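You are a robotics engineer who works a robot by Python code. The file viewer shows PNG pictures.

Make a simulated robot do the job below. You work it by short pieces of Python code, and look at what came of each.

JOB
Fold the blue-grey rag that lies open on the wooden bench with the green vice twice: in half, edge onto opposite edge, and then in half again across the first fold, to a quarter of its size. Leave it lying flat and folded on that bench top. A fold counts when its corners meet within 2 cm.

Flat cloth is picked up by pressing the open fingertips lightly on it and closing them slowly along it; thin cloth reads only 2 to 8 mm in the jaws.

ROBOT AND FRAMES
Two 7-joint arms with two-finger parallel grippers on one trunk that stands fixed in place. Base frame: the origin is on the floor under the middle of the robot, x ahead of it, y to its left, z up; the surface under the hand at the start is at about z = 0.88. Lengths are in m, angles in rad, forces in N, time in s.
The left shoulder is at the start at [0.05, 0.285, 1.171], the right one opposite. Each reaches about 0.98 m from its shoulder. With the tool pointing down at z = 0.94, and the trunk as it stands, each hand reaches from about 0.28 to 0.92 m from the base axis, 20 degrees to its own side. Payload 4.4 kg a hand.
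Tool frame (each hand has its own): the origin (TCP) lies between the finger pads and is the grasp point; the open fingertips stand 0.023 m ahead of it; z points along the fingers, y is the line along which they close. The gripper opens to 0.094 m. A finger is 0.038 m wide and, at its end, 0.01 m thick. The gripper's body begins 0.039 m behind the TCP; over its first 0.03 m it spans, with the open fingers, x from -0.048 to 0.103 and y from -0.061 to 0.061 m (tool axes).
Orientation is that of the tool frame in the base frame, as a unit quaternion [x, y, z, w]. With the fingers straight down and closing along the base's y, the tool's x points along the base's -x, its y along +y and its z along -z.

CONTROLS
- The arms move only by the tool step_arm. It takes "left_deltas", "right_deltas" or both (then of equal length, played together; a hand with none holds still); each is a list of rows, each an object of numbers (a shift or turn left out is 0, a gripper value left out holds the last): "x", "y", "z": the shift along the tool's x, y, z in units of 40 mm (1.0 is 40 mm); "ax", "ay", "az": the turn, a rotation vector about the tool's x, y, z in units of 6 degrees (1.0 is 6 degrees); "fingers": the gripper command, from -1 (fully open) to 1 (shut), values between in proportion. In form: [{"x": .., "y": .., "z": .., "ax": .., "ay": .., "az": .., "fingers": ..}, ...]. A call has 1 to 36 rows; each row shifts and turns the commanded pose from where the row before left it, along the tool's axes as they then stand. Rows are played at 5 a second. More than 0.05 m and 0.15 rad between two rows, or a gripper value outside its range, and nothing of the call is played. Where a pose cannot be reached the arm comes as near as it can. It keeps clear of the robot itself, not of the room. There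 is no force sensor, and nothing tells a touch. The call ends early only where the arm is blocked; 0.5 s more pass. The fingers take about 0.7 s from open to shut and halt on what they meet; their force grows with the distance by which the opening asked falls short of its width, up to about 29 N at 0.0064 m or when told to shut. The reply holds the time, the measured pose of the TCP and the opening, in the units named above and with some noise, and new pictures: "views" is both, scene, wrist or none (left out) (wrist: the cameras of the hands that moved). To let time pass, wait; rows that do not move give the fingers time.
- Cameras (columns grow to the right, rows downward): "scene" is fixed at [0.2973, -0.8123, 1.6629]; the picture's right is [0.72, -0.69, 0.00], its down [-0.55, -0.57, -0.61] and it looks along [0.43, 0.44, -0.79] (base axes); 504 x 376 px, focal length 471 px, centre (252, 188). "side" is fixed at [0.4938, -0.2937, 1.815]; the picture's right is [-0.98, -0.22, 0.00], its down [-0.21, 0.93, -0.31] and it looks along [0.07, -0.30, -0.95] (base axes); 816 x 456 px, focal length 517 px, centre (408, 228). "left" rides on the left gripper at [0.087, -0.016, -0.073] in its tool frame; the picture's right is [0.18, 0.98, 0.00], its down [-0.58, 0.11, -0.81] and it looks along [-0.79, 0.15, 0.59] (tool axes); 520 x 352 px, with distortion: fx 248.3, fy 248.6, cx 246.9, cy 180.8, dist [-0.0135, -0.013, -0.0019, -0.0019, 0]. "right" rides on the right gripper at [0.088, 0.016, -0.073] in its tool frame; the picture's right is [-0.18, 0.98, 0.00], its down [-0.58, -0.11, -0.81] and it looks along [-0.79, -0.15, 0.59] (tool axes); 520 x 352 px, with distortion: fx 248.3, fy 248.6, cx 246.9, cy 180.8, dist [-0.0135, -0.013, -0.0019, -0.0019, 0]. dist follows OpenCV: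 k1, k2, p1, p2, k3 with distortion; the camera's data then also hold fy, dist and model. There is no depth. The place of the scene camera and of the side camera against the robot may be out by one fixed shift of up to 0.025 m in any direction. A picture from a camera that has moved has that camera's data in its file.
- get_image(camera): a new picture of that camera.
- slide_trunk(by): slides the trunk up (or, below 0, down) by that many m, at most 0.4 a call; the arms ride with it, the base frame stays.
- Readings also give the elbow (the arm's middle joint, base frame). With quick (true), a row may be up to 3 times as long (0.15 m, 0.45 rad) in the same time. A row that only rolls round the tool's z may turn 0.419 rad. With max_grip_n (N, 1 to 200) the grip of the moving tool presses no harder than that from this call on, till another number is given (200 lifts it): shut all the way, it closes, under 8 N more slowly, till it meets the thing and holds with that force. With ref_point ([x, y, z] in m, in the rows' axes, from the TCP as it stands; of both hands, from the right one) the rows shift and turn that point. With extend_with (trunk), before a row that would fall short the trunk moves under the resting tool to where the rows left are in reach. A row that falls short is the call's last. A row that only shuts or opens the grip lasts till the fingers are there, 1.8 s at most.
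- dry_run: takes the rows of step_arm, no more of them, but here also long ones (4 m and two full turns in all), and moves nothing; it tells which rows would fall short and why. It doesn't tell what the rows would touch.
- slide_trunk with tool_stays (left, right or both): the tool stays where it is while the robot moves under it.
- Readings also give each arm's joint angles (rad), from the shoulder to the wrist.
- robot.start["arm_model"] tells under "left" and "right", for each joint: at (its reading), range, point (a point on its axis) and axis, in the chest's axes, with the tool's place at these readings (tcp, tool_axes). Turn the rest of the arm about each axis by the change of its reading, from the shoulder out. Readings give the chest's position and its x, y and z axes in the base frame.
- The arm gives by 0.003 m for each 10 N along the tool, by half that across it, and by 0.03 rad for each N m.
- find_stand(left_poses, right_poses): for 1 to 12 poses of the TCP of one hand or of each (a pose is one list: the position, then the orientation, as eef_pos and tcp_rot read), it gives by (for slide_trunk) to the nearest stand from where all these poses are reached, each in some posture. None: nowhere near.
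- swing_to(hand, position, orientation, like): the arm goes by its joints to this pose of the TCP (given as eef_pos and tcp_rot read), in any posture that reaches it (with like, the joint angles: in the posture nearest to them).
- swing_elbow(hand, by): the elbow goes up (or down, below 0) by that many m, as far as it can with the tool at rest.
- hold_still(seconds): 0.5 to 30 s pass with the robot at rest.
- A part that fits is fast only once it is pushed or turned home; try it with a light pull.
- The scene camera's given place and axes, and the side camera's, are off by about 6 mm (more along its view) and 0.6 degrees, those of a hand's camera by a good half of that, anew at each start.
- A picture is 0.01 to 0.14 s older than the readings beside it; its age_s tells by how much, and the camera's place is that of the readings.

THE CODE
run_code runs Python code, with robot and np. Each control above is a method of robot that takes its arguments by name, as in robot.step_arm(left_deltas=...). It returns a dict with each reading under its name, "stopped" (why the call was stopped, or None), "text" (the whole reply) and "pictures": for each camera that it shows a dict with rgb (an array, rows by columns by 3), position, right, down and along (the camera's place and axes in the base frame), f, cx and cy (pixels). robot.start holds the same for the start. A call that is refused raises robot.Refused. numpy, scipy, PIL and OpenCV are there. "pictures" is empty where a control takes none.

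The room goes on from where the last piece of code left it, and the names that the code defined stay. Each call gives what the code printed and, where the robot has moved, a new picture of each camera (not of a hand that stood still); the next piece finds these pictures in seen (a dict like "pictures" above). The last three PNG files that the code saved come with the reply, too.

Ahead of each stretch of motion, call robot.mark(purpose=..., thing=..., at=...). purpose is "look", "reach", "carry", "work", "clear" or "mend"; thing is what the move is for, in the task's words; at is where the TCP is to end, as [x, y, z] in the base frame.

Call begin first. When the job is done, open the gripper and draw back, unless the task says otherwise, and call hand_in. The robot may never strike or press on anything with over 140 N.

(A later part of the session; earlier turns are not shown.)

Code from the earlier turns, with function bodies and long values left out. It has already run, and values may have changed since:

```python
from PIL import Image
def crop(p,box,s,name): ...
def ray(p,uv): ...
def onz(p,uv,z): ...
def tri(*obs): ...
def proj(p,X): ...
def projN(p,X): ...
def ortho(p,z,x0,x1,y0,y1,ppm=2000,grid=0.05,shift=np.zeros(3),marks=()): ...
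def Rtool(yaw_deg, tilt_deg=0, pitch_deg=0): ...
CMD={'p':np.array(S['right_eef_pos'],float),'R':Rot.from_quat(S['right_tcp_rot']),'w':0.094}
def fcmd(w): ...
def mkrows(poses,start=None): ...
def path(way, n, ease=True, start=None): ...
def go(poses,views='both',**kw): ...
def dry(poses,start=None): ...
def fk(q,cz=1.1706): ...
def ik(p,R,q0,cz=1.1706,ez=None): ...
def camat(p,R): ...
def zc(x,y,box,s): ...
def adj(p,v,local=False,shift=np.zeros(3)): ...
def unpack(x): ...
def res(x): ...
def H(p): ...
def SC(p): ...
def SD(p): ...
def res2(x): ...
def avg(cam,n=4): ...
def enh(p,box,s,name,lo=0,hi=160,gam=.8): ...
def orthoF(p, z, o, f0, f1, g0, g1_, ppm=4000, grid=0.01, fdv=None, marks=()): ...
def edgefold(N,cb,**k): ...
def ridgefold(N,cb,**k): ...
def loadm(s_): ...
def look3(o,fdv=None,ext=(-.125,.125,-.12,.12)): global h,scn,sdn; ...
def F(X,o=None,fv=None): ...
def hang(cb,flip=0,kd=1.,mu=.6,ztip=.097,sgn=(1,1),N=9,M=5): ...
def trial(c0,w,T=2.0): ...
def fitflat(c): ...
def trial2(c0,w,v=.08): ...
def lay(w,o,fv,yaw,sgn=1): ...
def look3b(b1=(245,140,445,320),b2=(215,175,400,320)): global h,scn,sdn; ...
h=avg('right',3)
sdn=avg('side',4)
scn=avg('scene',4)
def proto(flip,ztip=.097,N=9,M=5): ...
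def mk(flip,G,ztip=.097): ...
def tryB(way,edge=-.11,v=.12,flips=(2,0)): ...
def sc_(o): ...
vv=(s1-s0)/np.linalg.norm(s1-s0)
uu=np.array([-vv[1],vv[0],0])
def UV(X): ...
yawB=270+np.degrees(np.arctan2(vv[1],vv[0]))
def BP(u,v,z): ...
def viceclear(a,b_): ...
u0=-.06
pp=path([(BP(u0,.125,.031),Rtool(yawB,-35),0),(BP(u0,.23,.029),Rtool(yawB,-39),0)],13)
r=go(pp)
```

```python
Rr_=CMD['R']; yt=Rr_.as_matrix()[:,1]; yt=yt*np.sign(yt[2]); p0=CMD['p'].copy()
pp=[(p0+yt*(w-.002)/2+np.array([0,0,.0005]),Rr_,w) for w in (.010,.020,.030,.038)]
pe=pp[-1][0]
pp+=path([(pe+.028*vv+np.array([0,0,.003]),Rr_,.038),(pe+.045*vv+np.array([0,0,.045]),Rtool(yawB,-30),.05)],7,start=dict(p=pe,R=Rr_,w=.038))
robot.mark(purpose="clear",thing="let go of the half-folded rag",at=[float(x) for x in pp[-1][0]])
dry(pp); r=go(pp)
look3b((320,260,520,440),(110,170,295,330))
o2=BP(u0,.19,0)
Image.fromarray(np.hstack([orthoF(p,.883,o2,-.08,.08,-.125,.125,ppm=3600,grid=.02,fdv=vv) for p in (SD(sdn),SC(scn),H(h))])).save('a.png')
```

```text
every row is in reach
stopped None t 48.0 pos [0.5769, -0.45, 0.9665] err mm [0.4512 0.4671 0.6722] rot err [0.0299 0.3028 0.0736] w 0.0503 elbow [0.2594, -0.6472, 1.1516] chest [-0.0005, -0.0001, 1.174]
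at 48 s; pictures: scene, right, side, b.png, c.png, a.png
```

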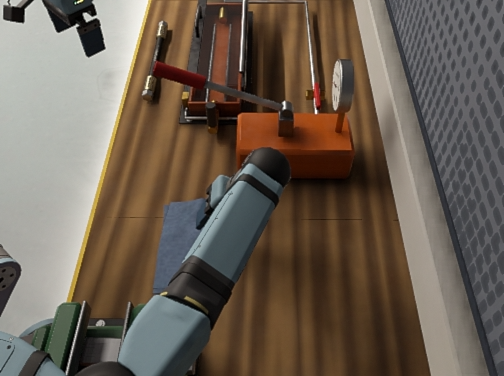

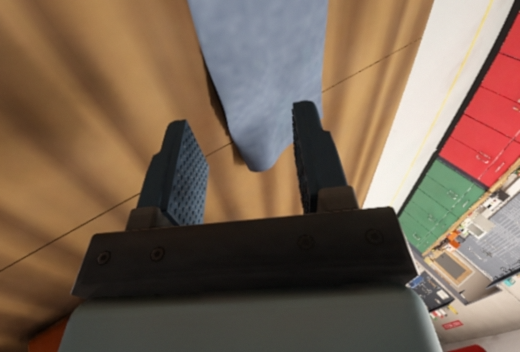

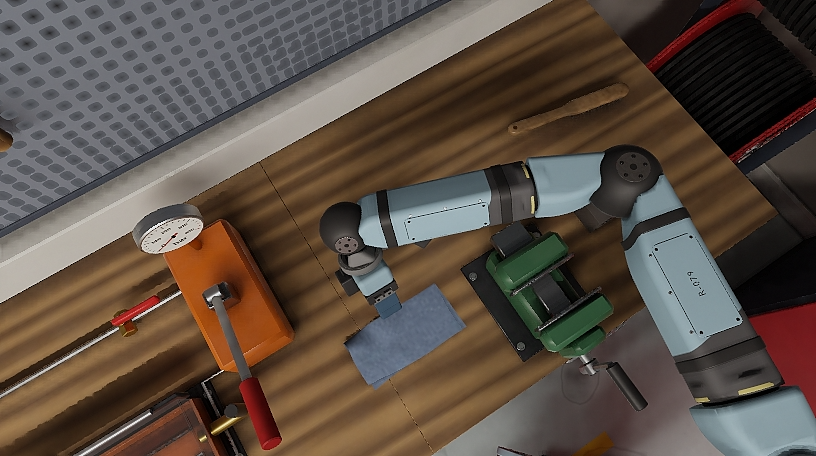

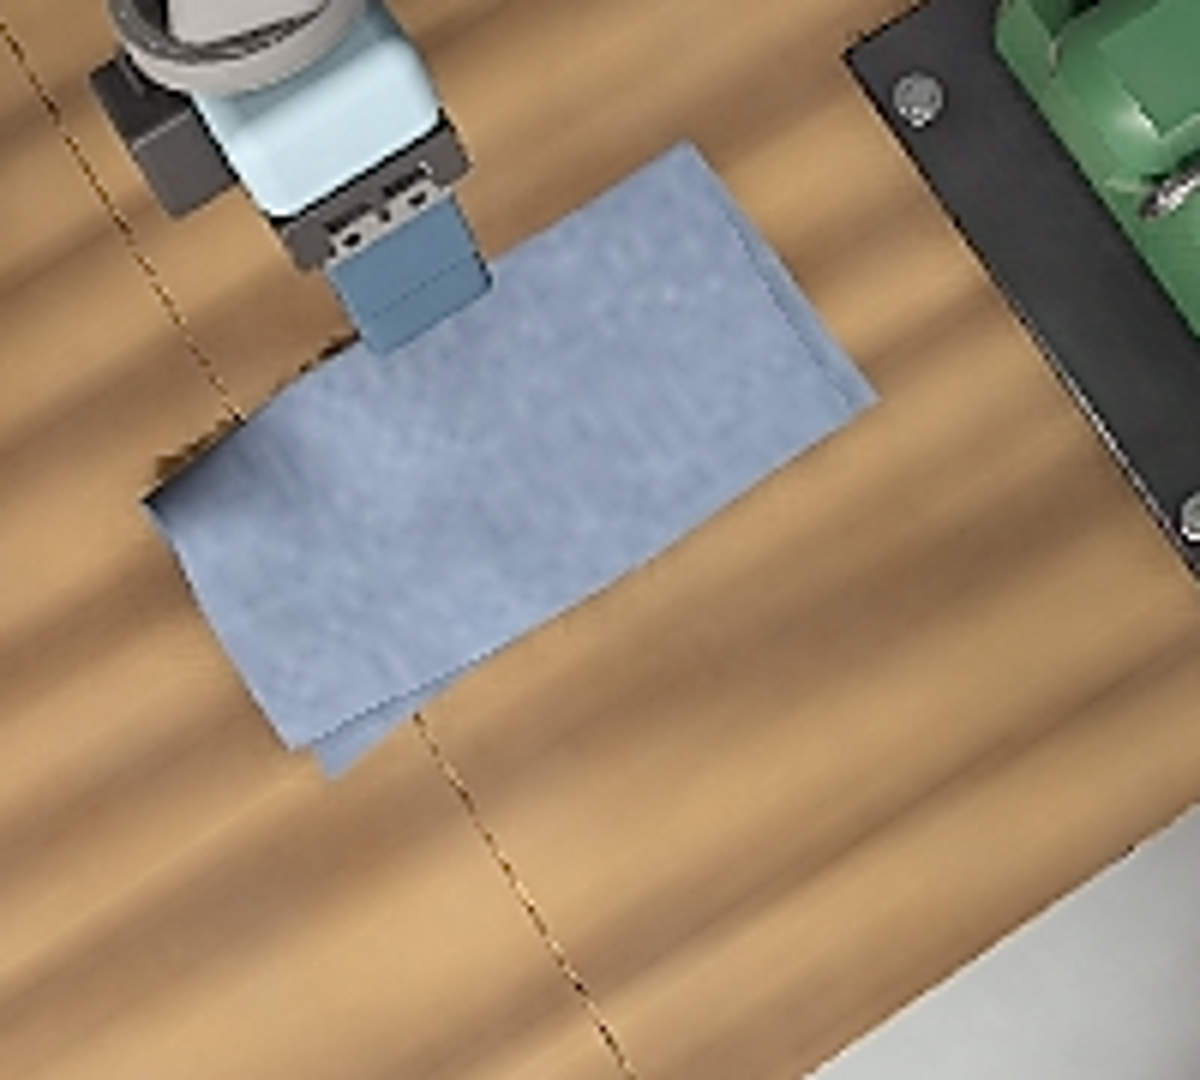

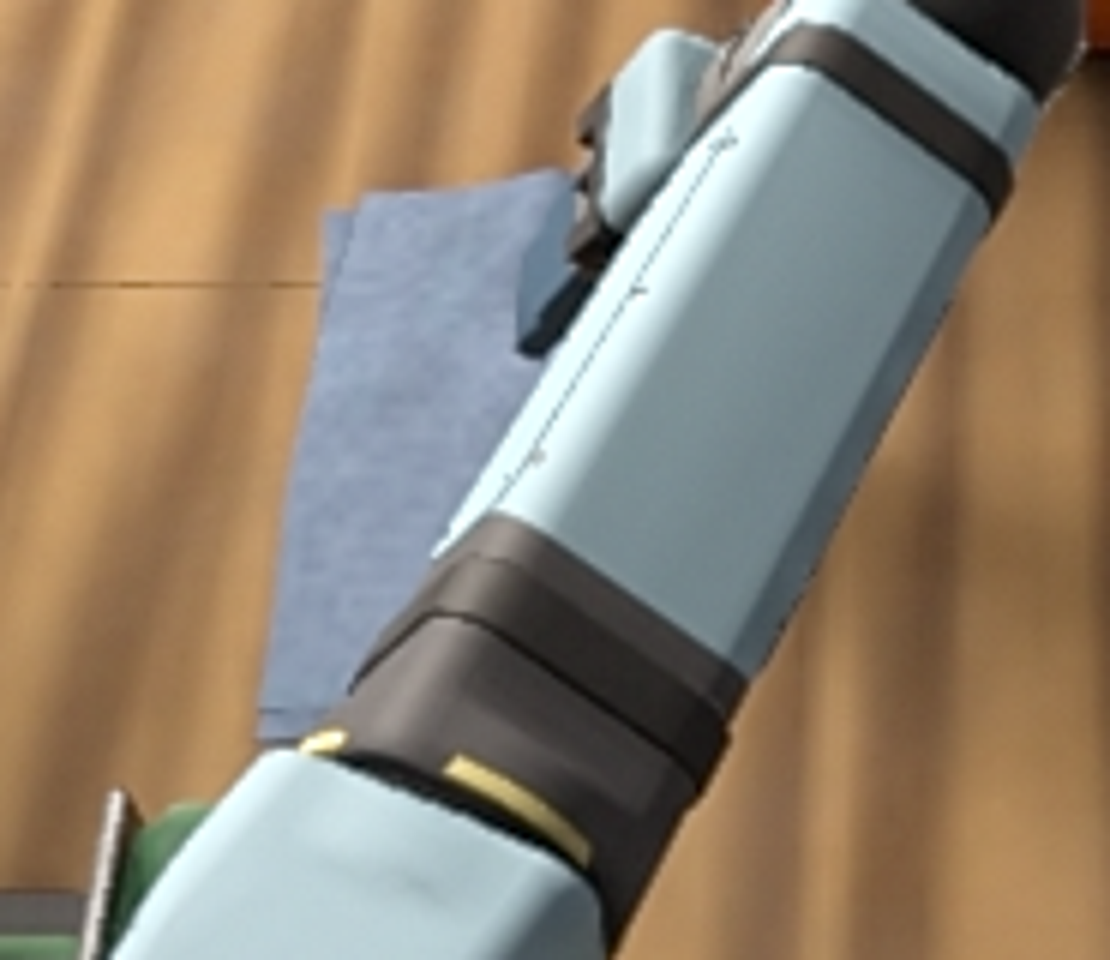

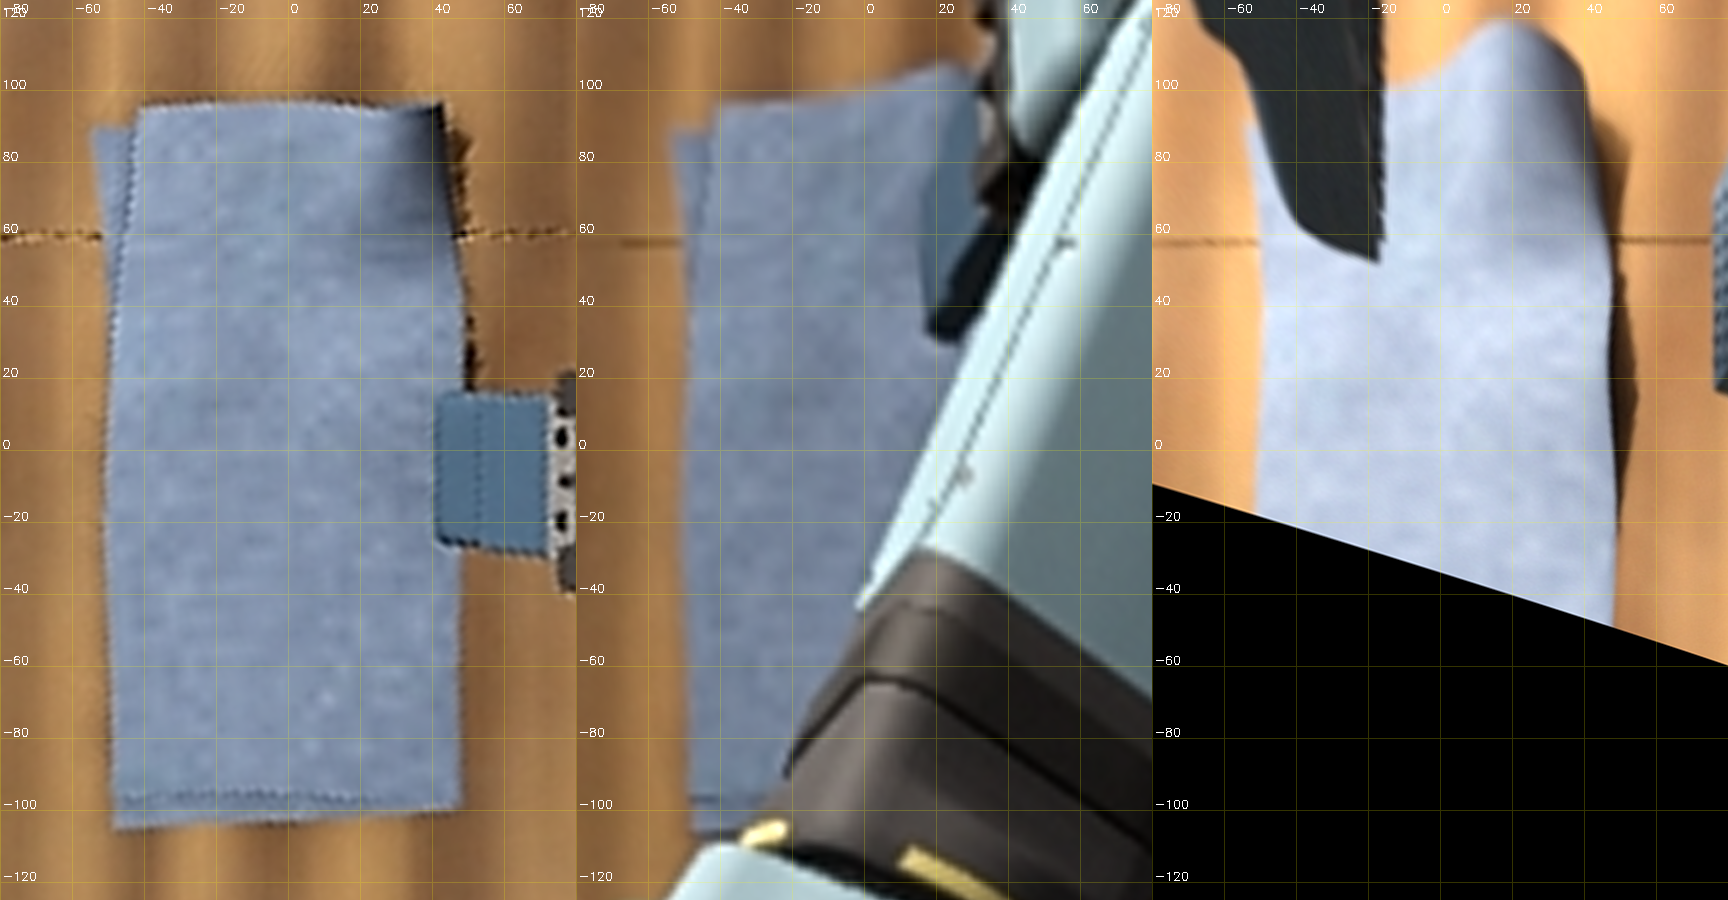

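```python
c2=o2-0.004*uu-0.001*vv; R2=Rtool(yawB+90)
robot.mark(purpose="reach",thing="middle of the half-folded rag, for the second fold",at=[float(c2[0]),float(c2[1]),0.907])
pp=path([(np.r_[(c2+.025*vv)[:2],.962],Rtool(yawB+58,-8),.06),(np.r_[c2[:2],.938],R2,.064)],15)
pp=[(p,R,w) for (p,R,_),w in zip(pp,[.054,.058]+[.064]*13)]
dry(pp); r=go(pp)
h=avg('right',3); sdn=avg('side',3); scn=avg('scene',2)
Image.fromarray(np.hstack([orthoF(p,.883,c2,-.08,.08,-.125,.125,ppm=3600,grid=.02,fdv=vv) for p in (SD(sdn),SC(scn),H(h))])).save('a.png'); enh(h,(0,0,520,240),3,'b.png',hi=220)
print(r['right_joint angles'],viceclear(np.array(r['right_elbow']),CMD['p']+[0,0,.162]))
```

```text
every row is in reach
stopped None t 51.3 pos [0.5218, -0.4033, 0.9386] err mm [-1.0814 -1.1256  0.6   ] rot err [-0.1235  0.2998  0.2188] w 0.0645 elbow [0.2252, -0.6664, 1.1501] chest [0.0007, 0.0005, 1.1714]
[1.457, 1.185, -1.614, 1.957, 1.471, -1.45, -1.571] 0.10977249200050074
at 51 s; pictures: scene, right, side, a.png, b.png
```

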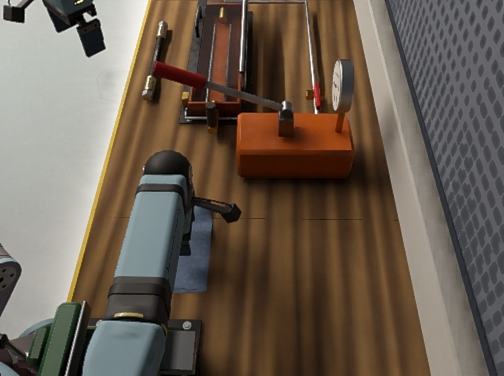

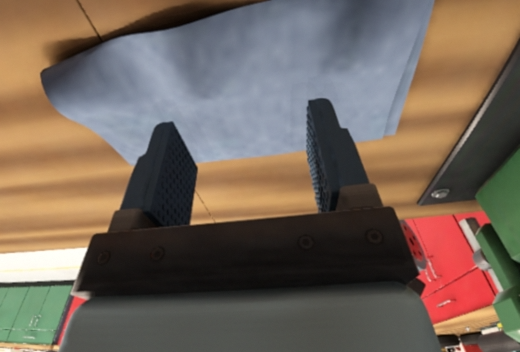

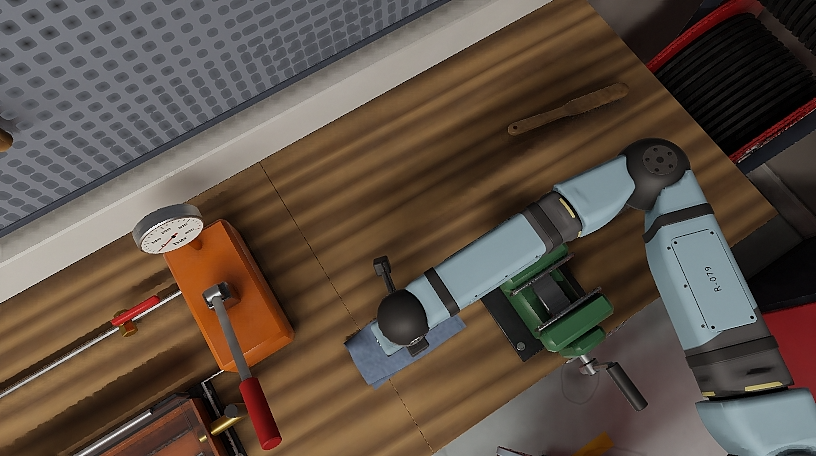

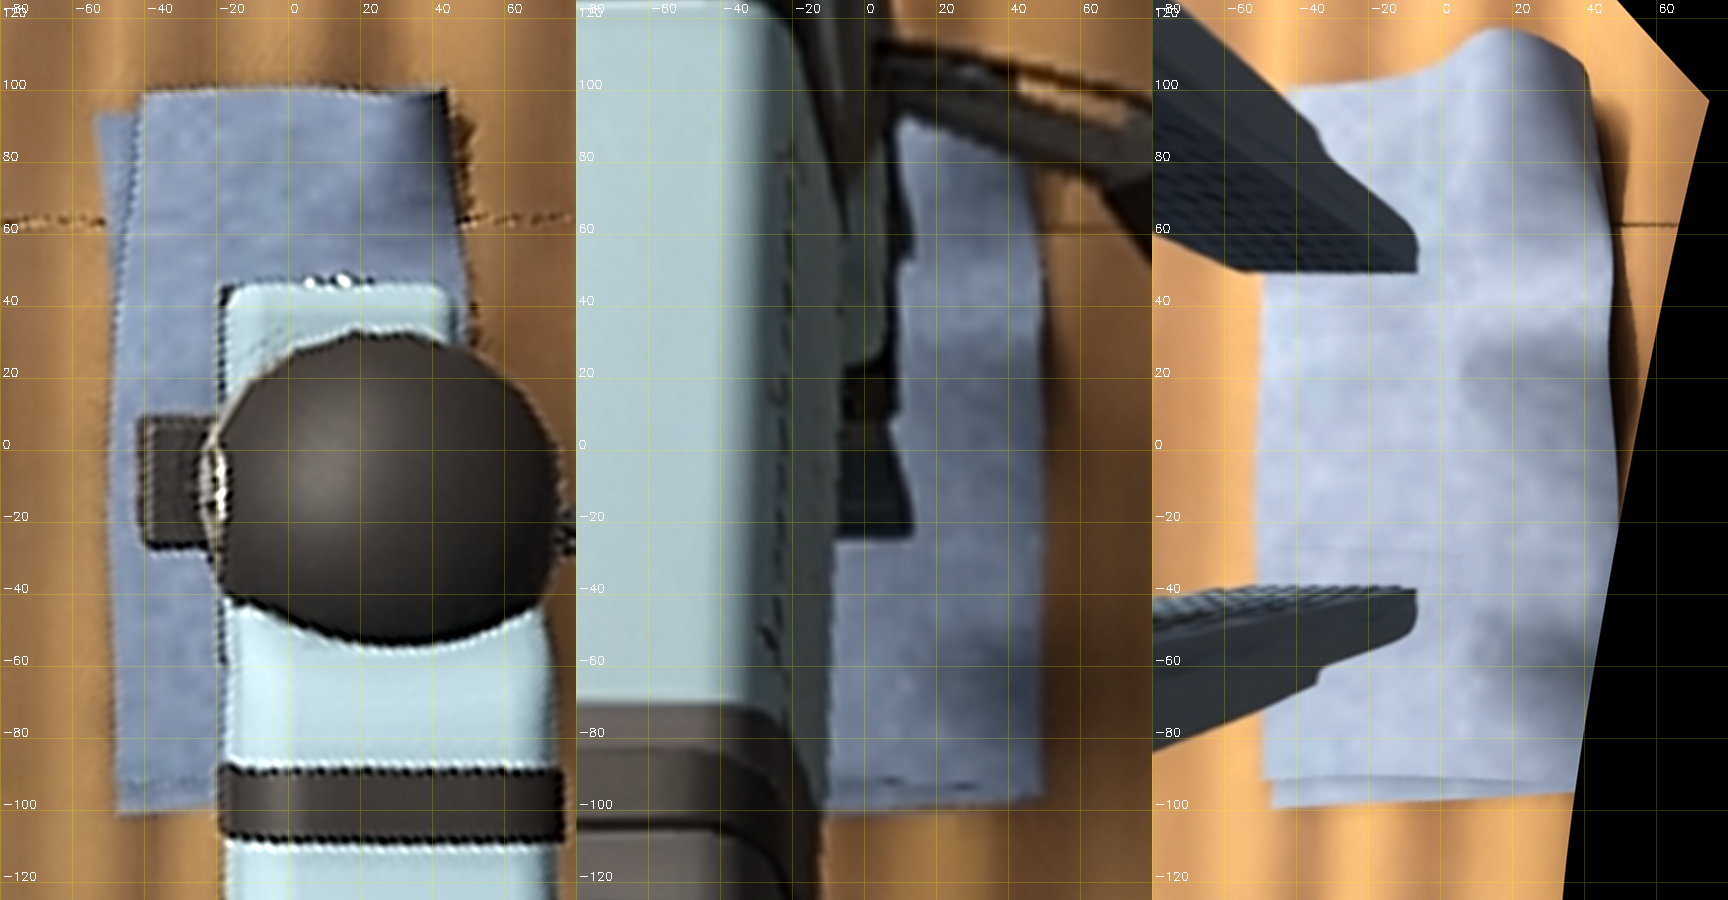

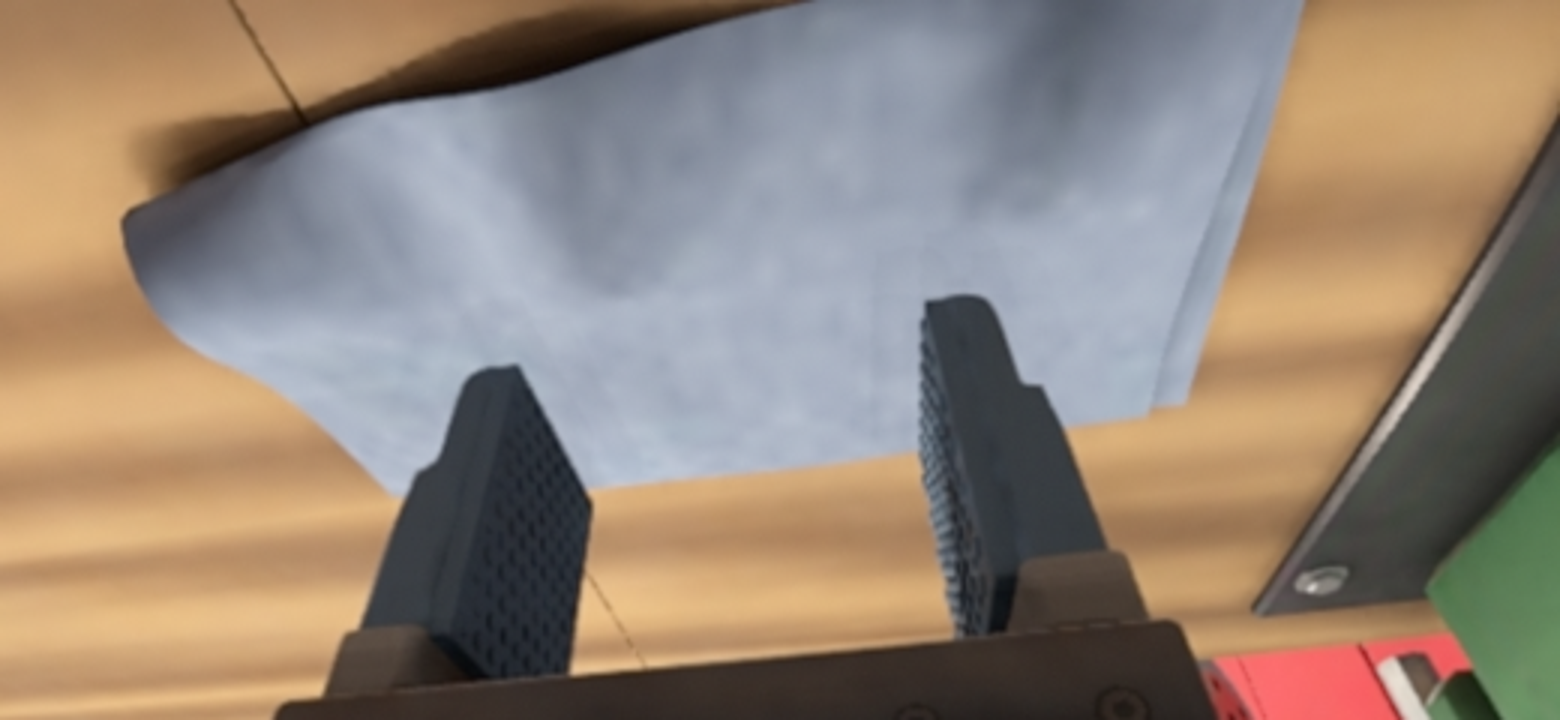

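```python
c2=c2+0.002*uu
robot.mark(purpose="work",thing="pinch up both layers of the rag along the second fold line",at=[float(c2[0]),float(c2[1]),0.906])
zc2=0.905
pp=[(np.r_[c2[:2],z],R2,.064) for z in (0.926,0.915,0.908,zc2,zc2)]+[(np.r_[c2[:2],zc2],R2,w) for w in (.060,.056,.052,.048,.044)]
r=go(pp)
def look4(o=None,ext=(-.08,.08,-.125,.125)):
    global h,sdn,scn
    o=c2 if o is None else o
    h=avg('right',2); sdn=avg('side',3); scn=avg('scene',2)
    Image.fromarray(np.hstack([orthoF(p,.883,o,*ext,ppm=3600,grid=.02,fdv=vv) for p in (SD(sdn),SC(scn),H(h))])).save('a.png'); enh(h,(0,0,520,240),3,'b.png',hi=220)
look4()
```

```text
stopped None t 54.7 pos [0.5237, -0.401, 0.9056] err mm [-0.6009 -0.2345  0.6   ] rot err [ 0.0617 -0.1498  0.3245] w 0.0424 elbow [0.2295, -0.6628, 1.139] chest [0.0005, 0.0007, 1.1714]
at 55 s; pictures: scene, right, side, a.png, b.png
```

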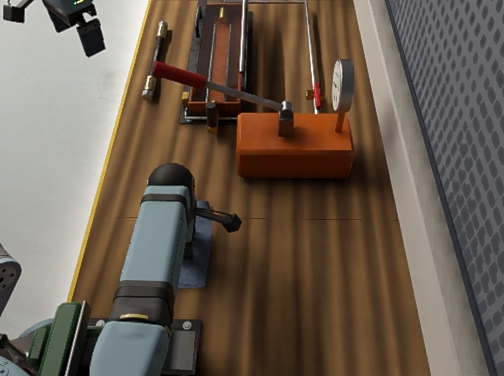

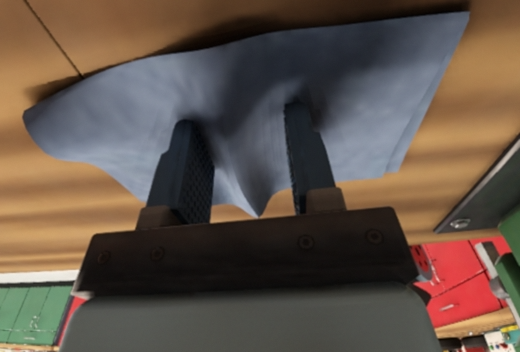

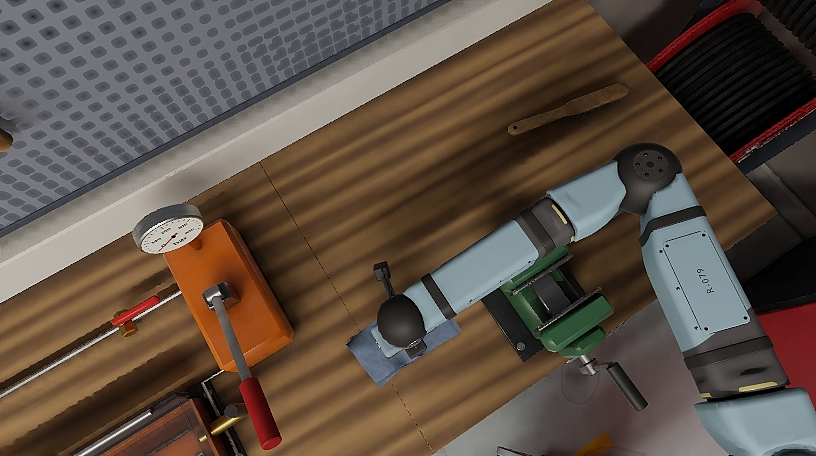

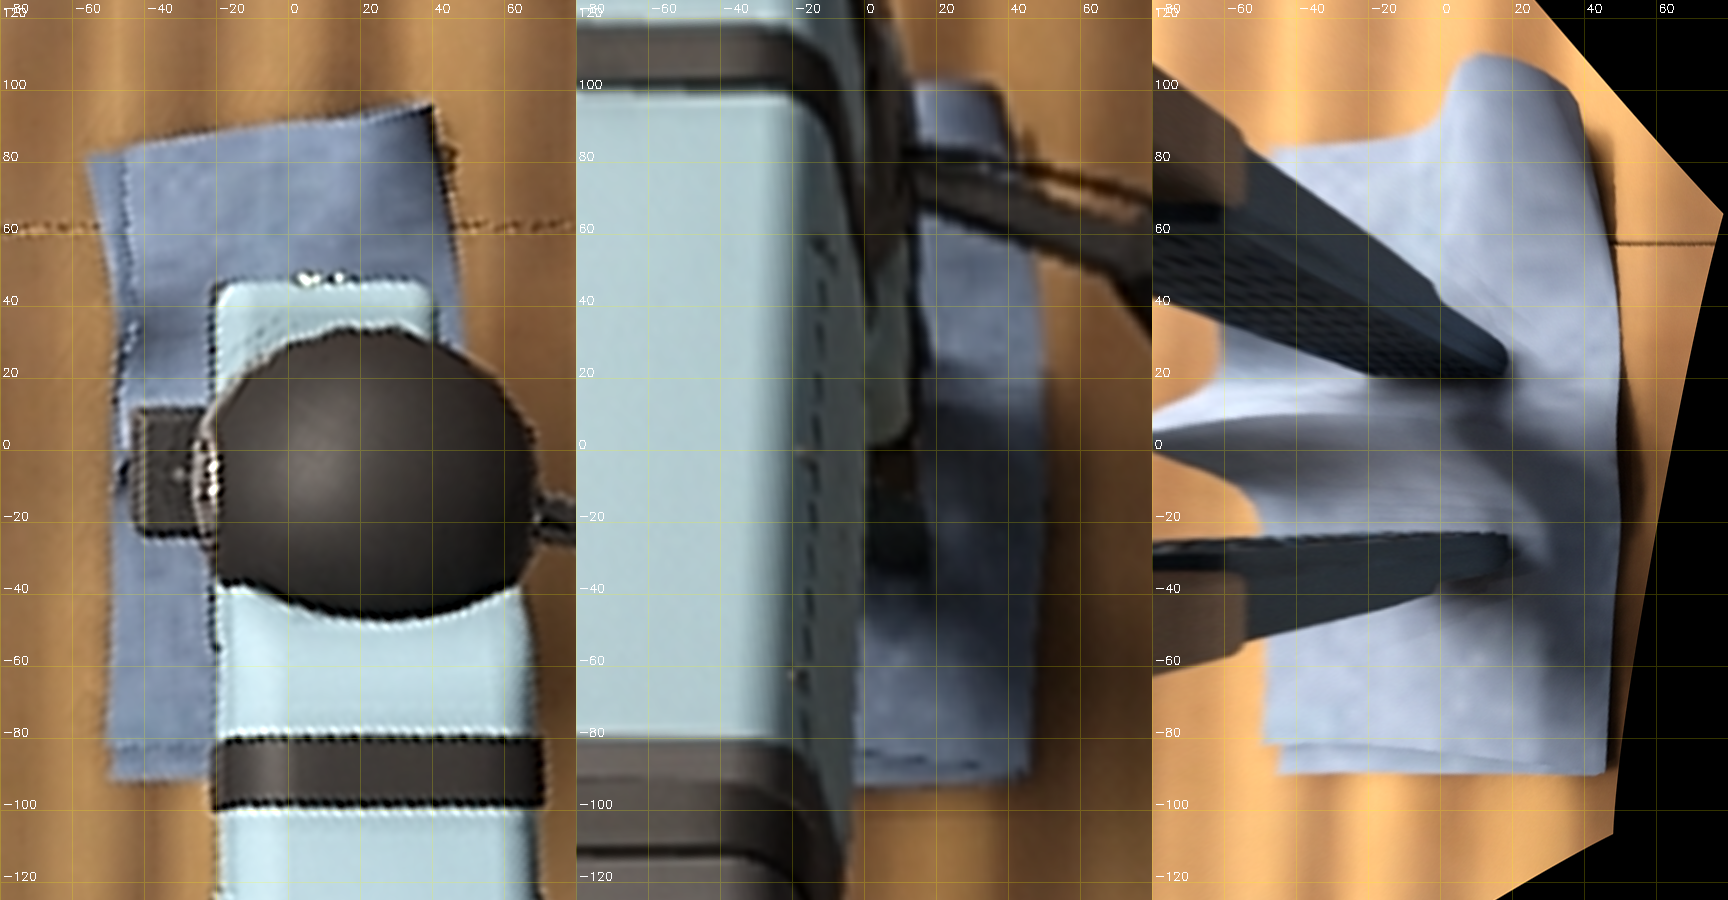

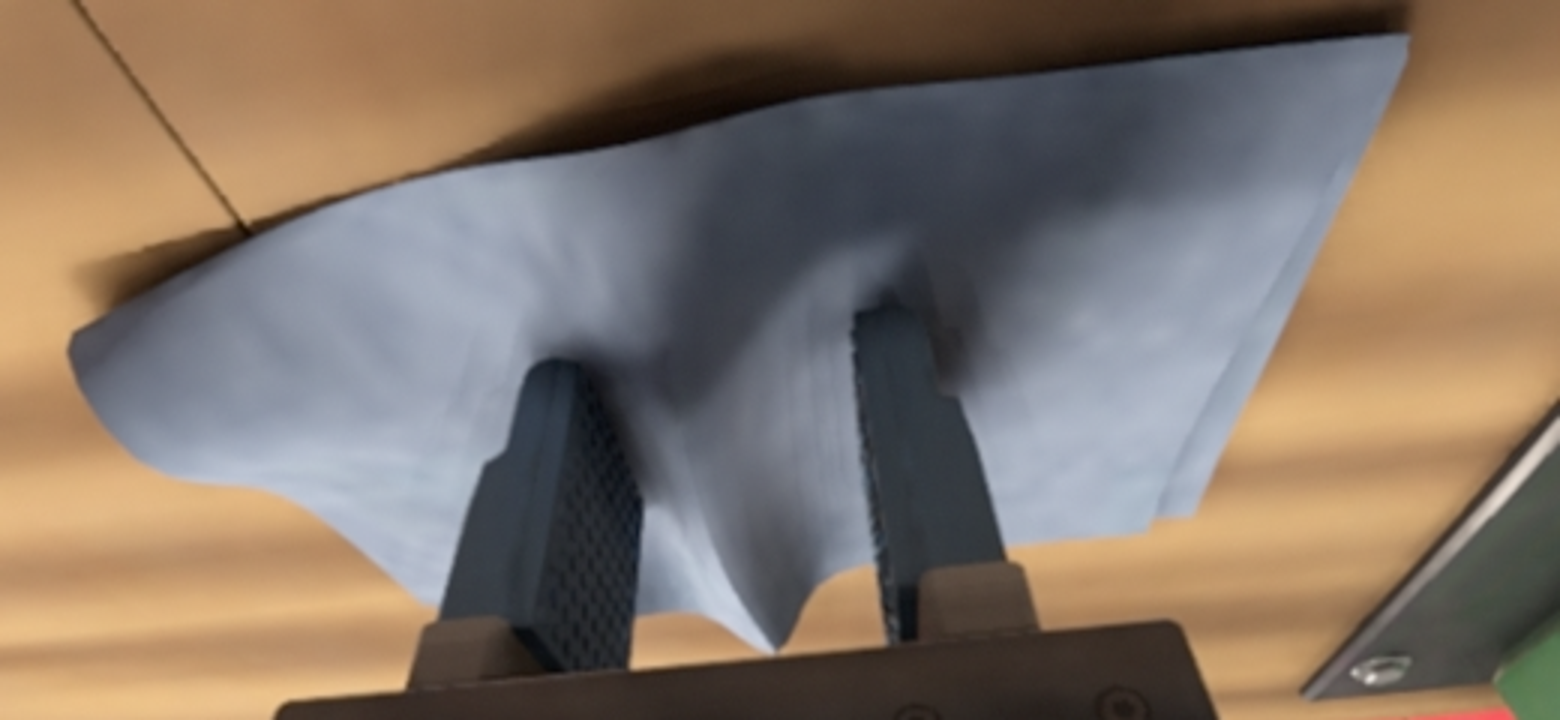

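```python
zc2=0.9042
r=go([(np.r_[c2[:2],zc2],R2,w) for w in (.040,.036,.032,.028,.024,.020)])
look4()
```

```text
stopped None t 57.3 pos [0.524, -0.4003, 0.9057] err mm [-0.3009  0.4655  1.5   ] rot err [0.1498 0.0617 0.0688] w 0.0198 elbow [0.2295, -0.6628, 1.139] chest [0.0005, 0.0007, 1.1714]
at 57 s; pictures: scene, right, side, a.png, b.png
```

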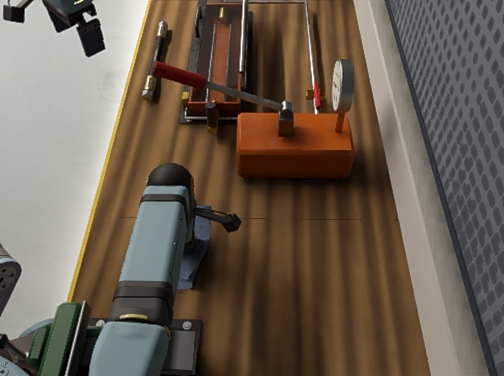

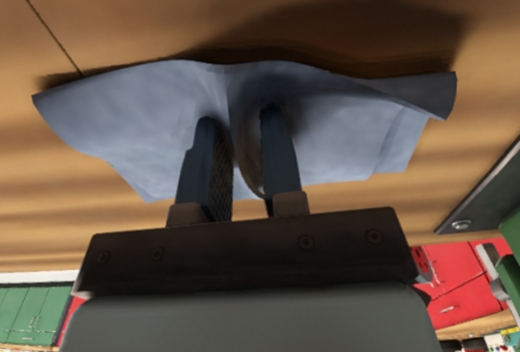

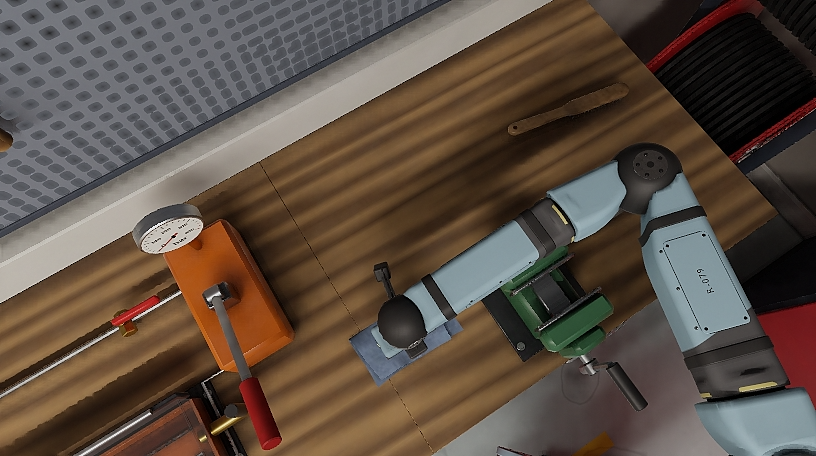

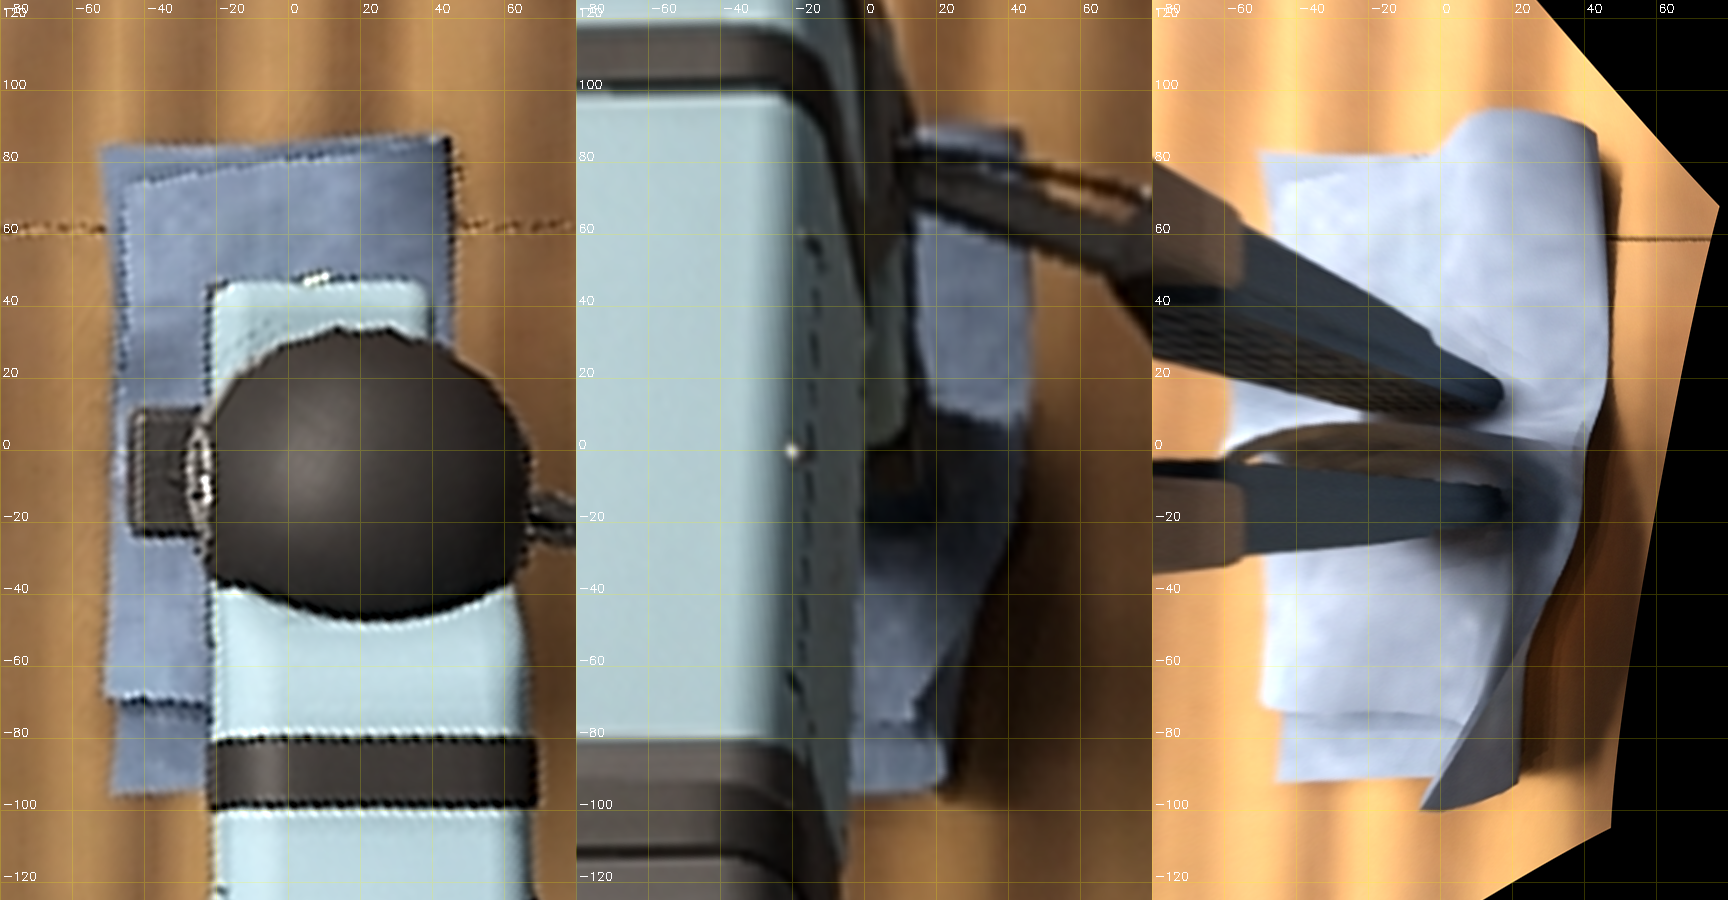

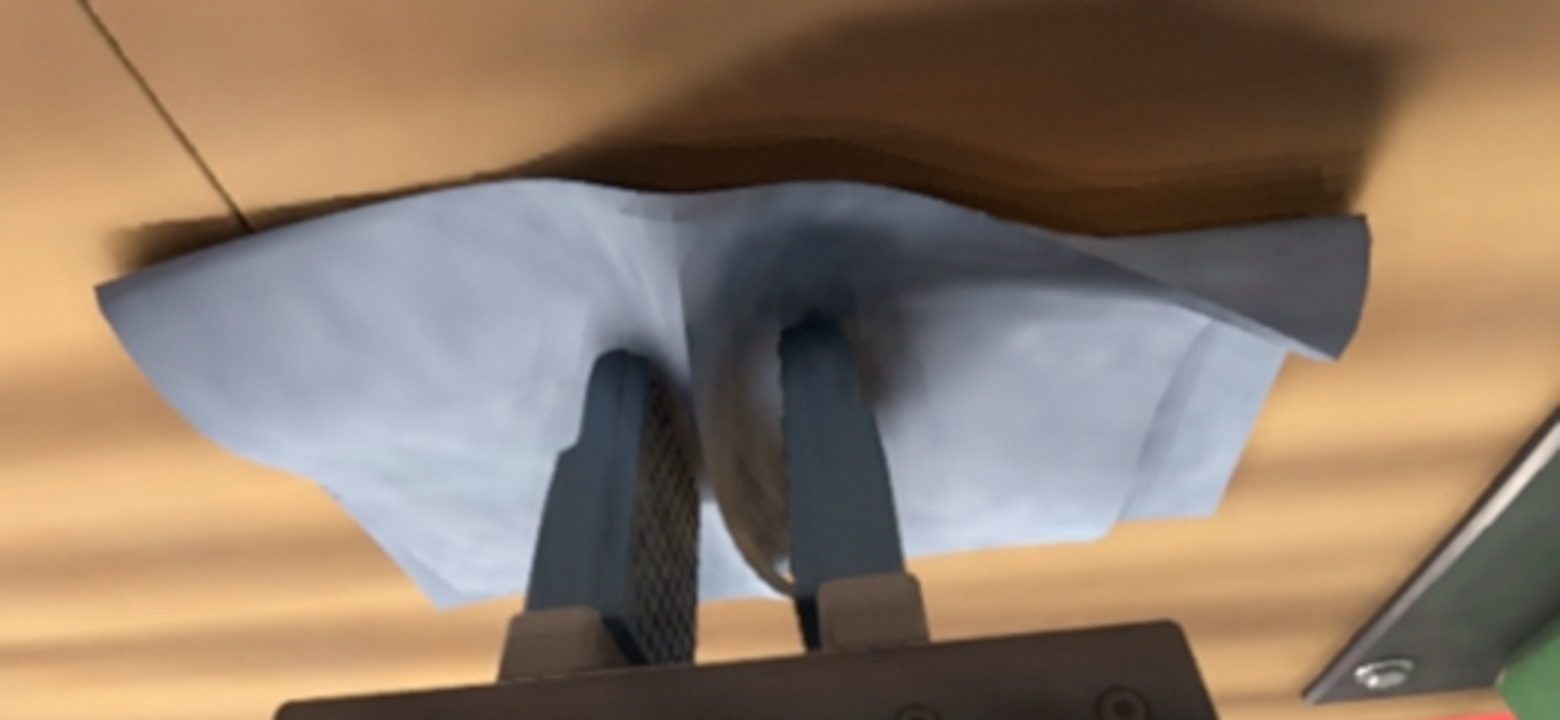

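```python
robot.mark(purpose="mend",thing="smooth the rag's top layer back, as the pinch took only one layer",at=[float(c2[0]),float(c2[1]),0.906])
r=go([(np.r_[c2[:2],z],R2,w) for w,z in zip((.026,.032,.038,.044,.050,.056,.060,.064),(.9043,.9044,.9045,.9046,.9047,.9048,.9048,.9048))])
look4()
```

```text
stopped None t 65.0 pos [0.5233, -0.4009, 0.9059] err mm [-1.0009 -0.1345  1.1   ] rot err [0.     0.     0.0688] w 0.0634 elbow [0.2295, -0.6628, 1.139] chest [0.0006, 0.0007, 1.1714]
at 65 s; pictures: scene, right, side, a.png, b.png
```

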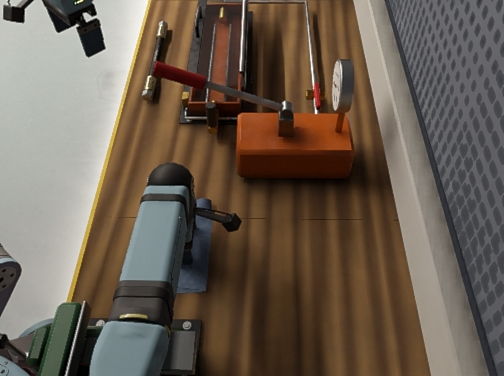

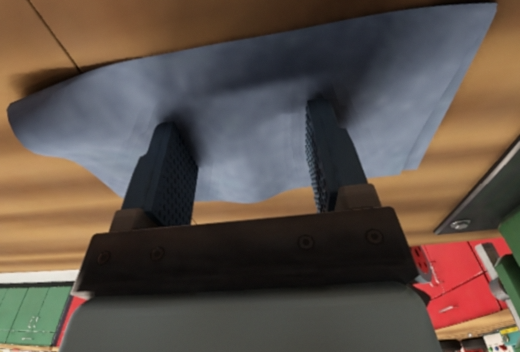

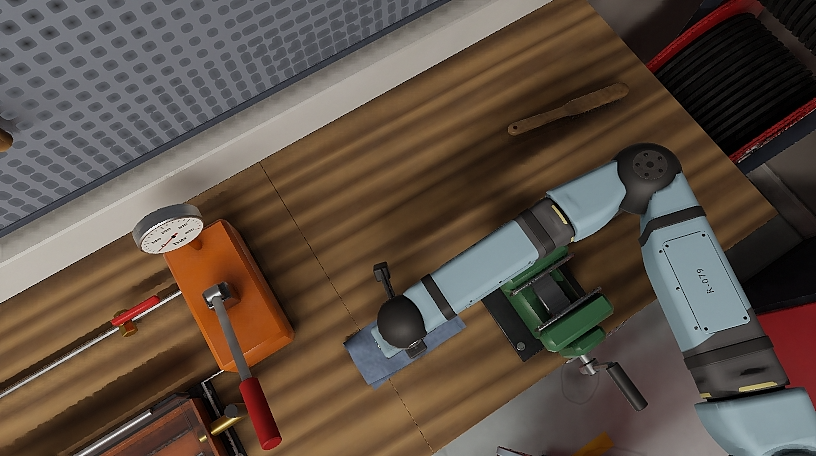

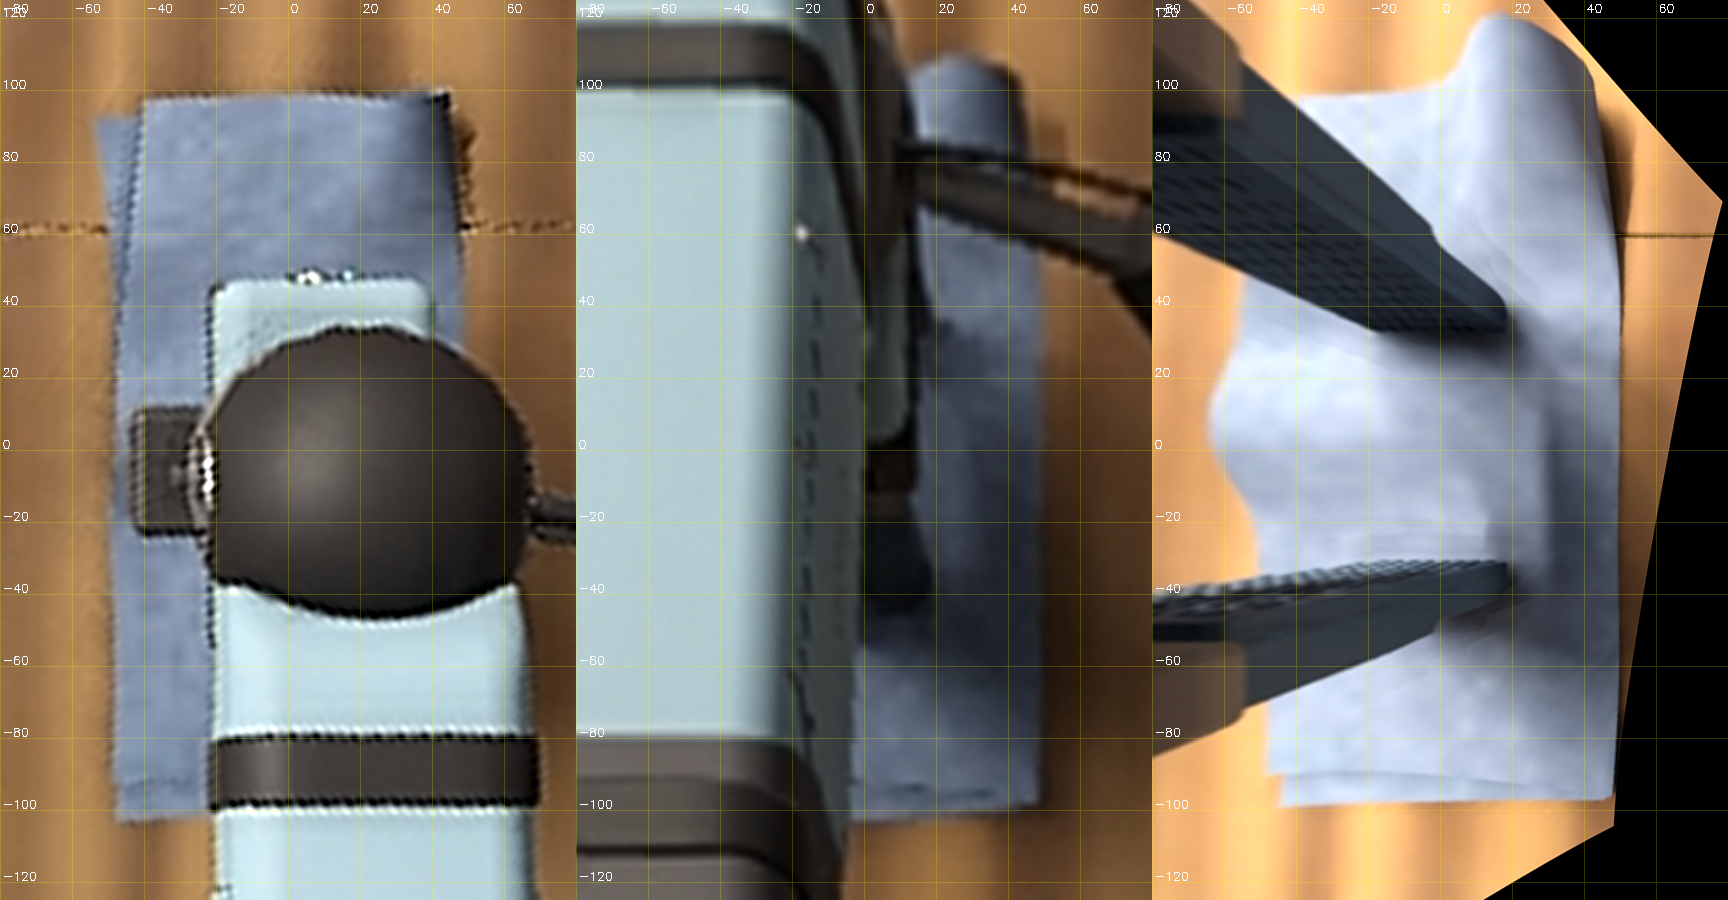

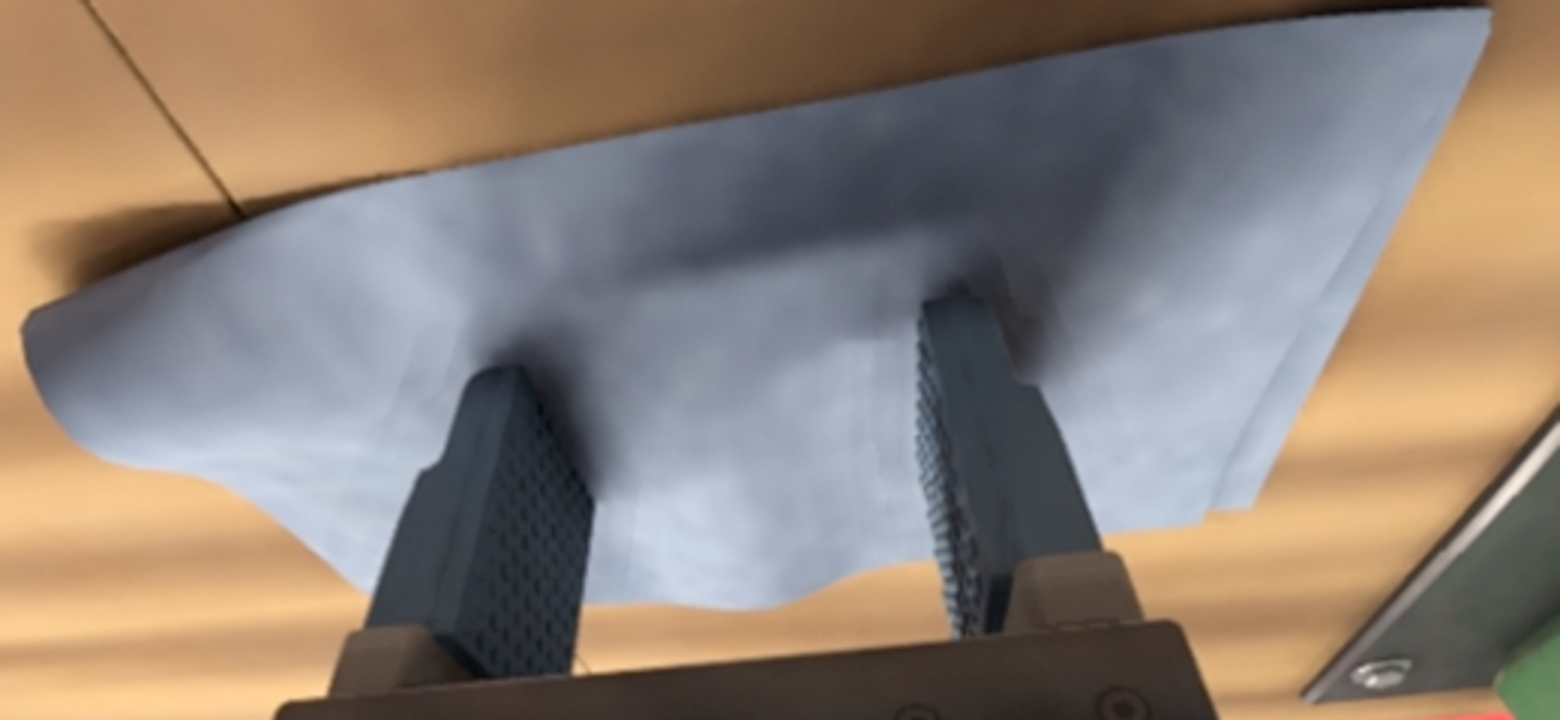

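```python
R3=Rtool(yawB+90,0,-6); print(R3.as_matrix()[:,0])
c3=c2+0.0375*vv+0.0008*uu; z3=0.9046
robot.mark(purpose="mend",thing="grip the half-folded rag anew at its crease, to take both layers",at=[float(c3[0]),float(c3[1]),0.906])
pp=[(np.r_[c2[:2],.912],R2,.064),(np.r_[(c2+.008*vv)[:2],.919],Rtool(yawB+90,0,-1.5),.064),(np.r_[(c2+.023*vv)[:2],.922],Rtool(yawB+90,0,-4),.060),(np.r_[(c3-.002*vv)[:2],.919],R3,.060),(np.r_[c3[:2],.912],R3,.060),(np.r_[c3[:2],.907],R3,.060),(np.r_[c3[:2],z3],R3,.060),(np.r_[c3[:2],z3],R3,.060)]
pp+=[(np.r_[c3[:2],z3],R3,w) for w in (.056,.052,.048,.044)]
dry(pp); r=go(pp); look4()
```

```text
[ 0.7006 -0.7059 -0.1045]
every row is in reach
stopped None t 67.9 pos [0.5505, -0.4271, 0.9068] err mm [-0.7856 -0.2822  2.2   ] rot err [ 0.0633 -0.1103  0.0038] w 0.0428 elbow [0.2374, -0.6607, 1.1393] chest [-0.0013, 0.0007, 1.1665]
at 68 s; pictures: scene, right, side, a.png, b.png
```

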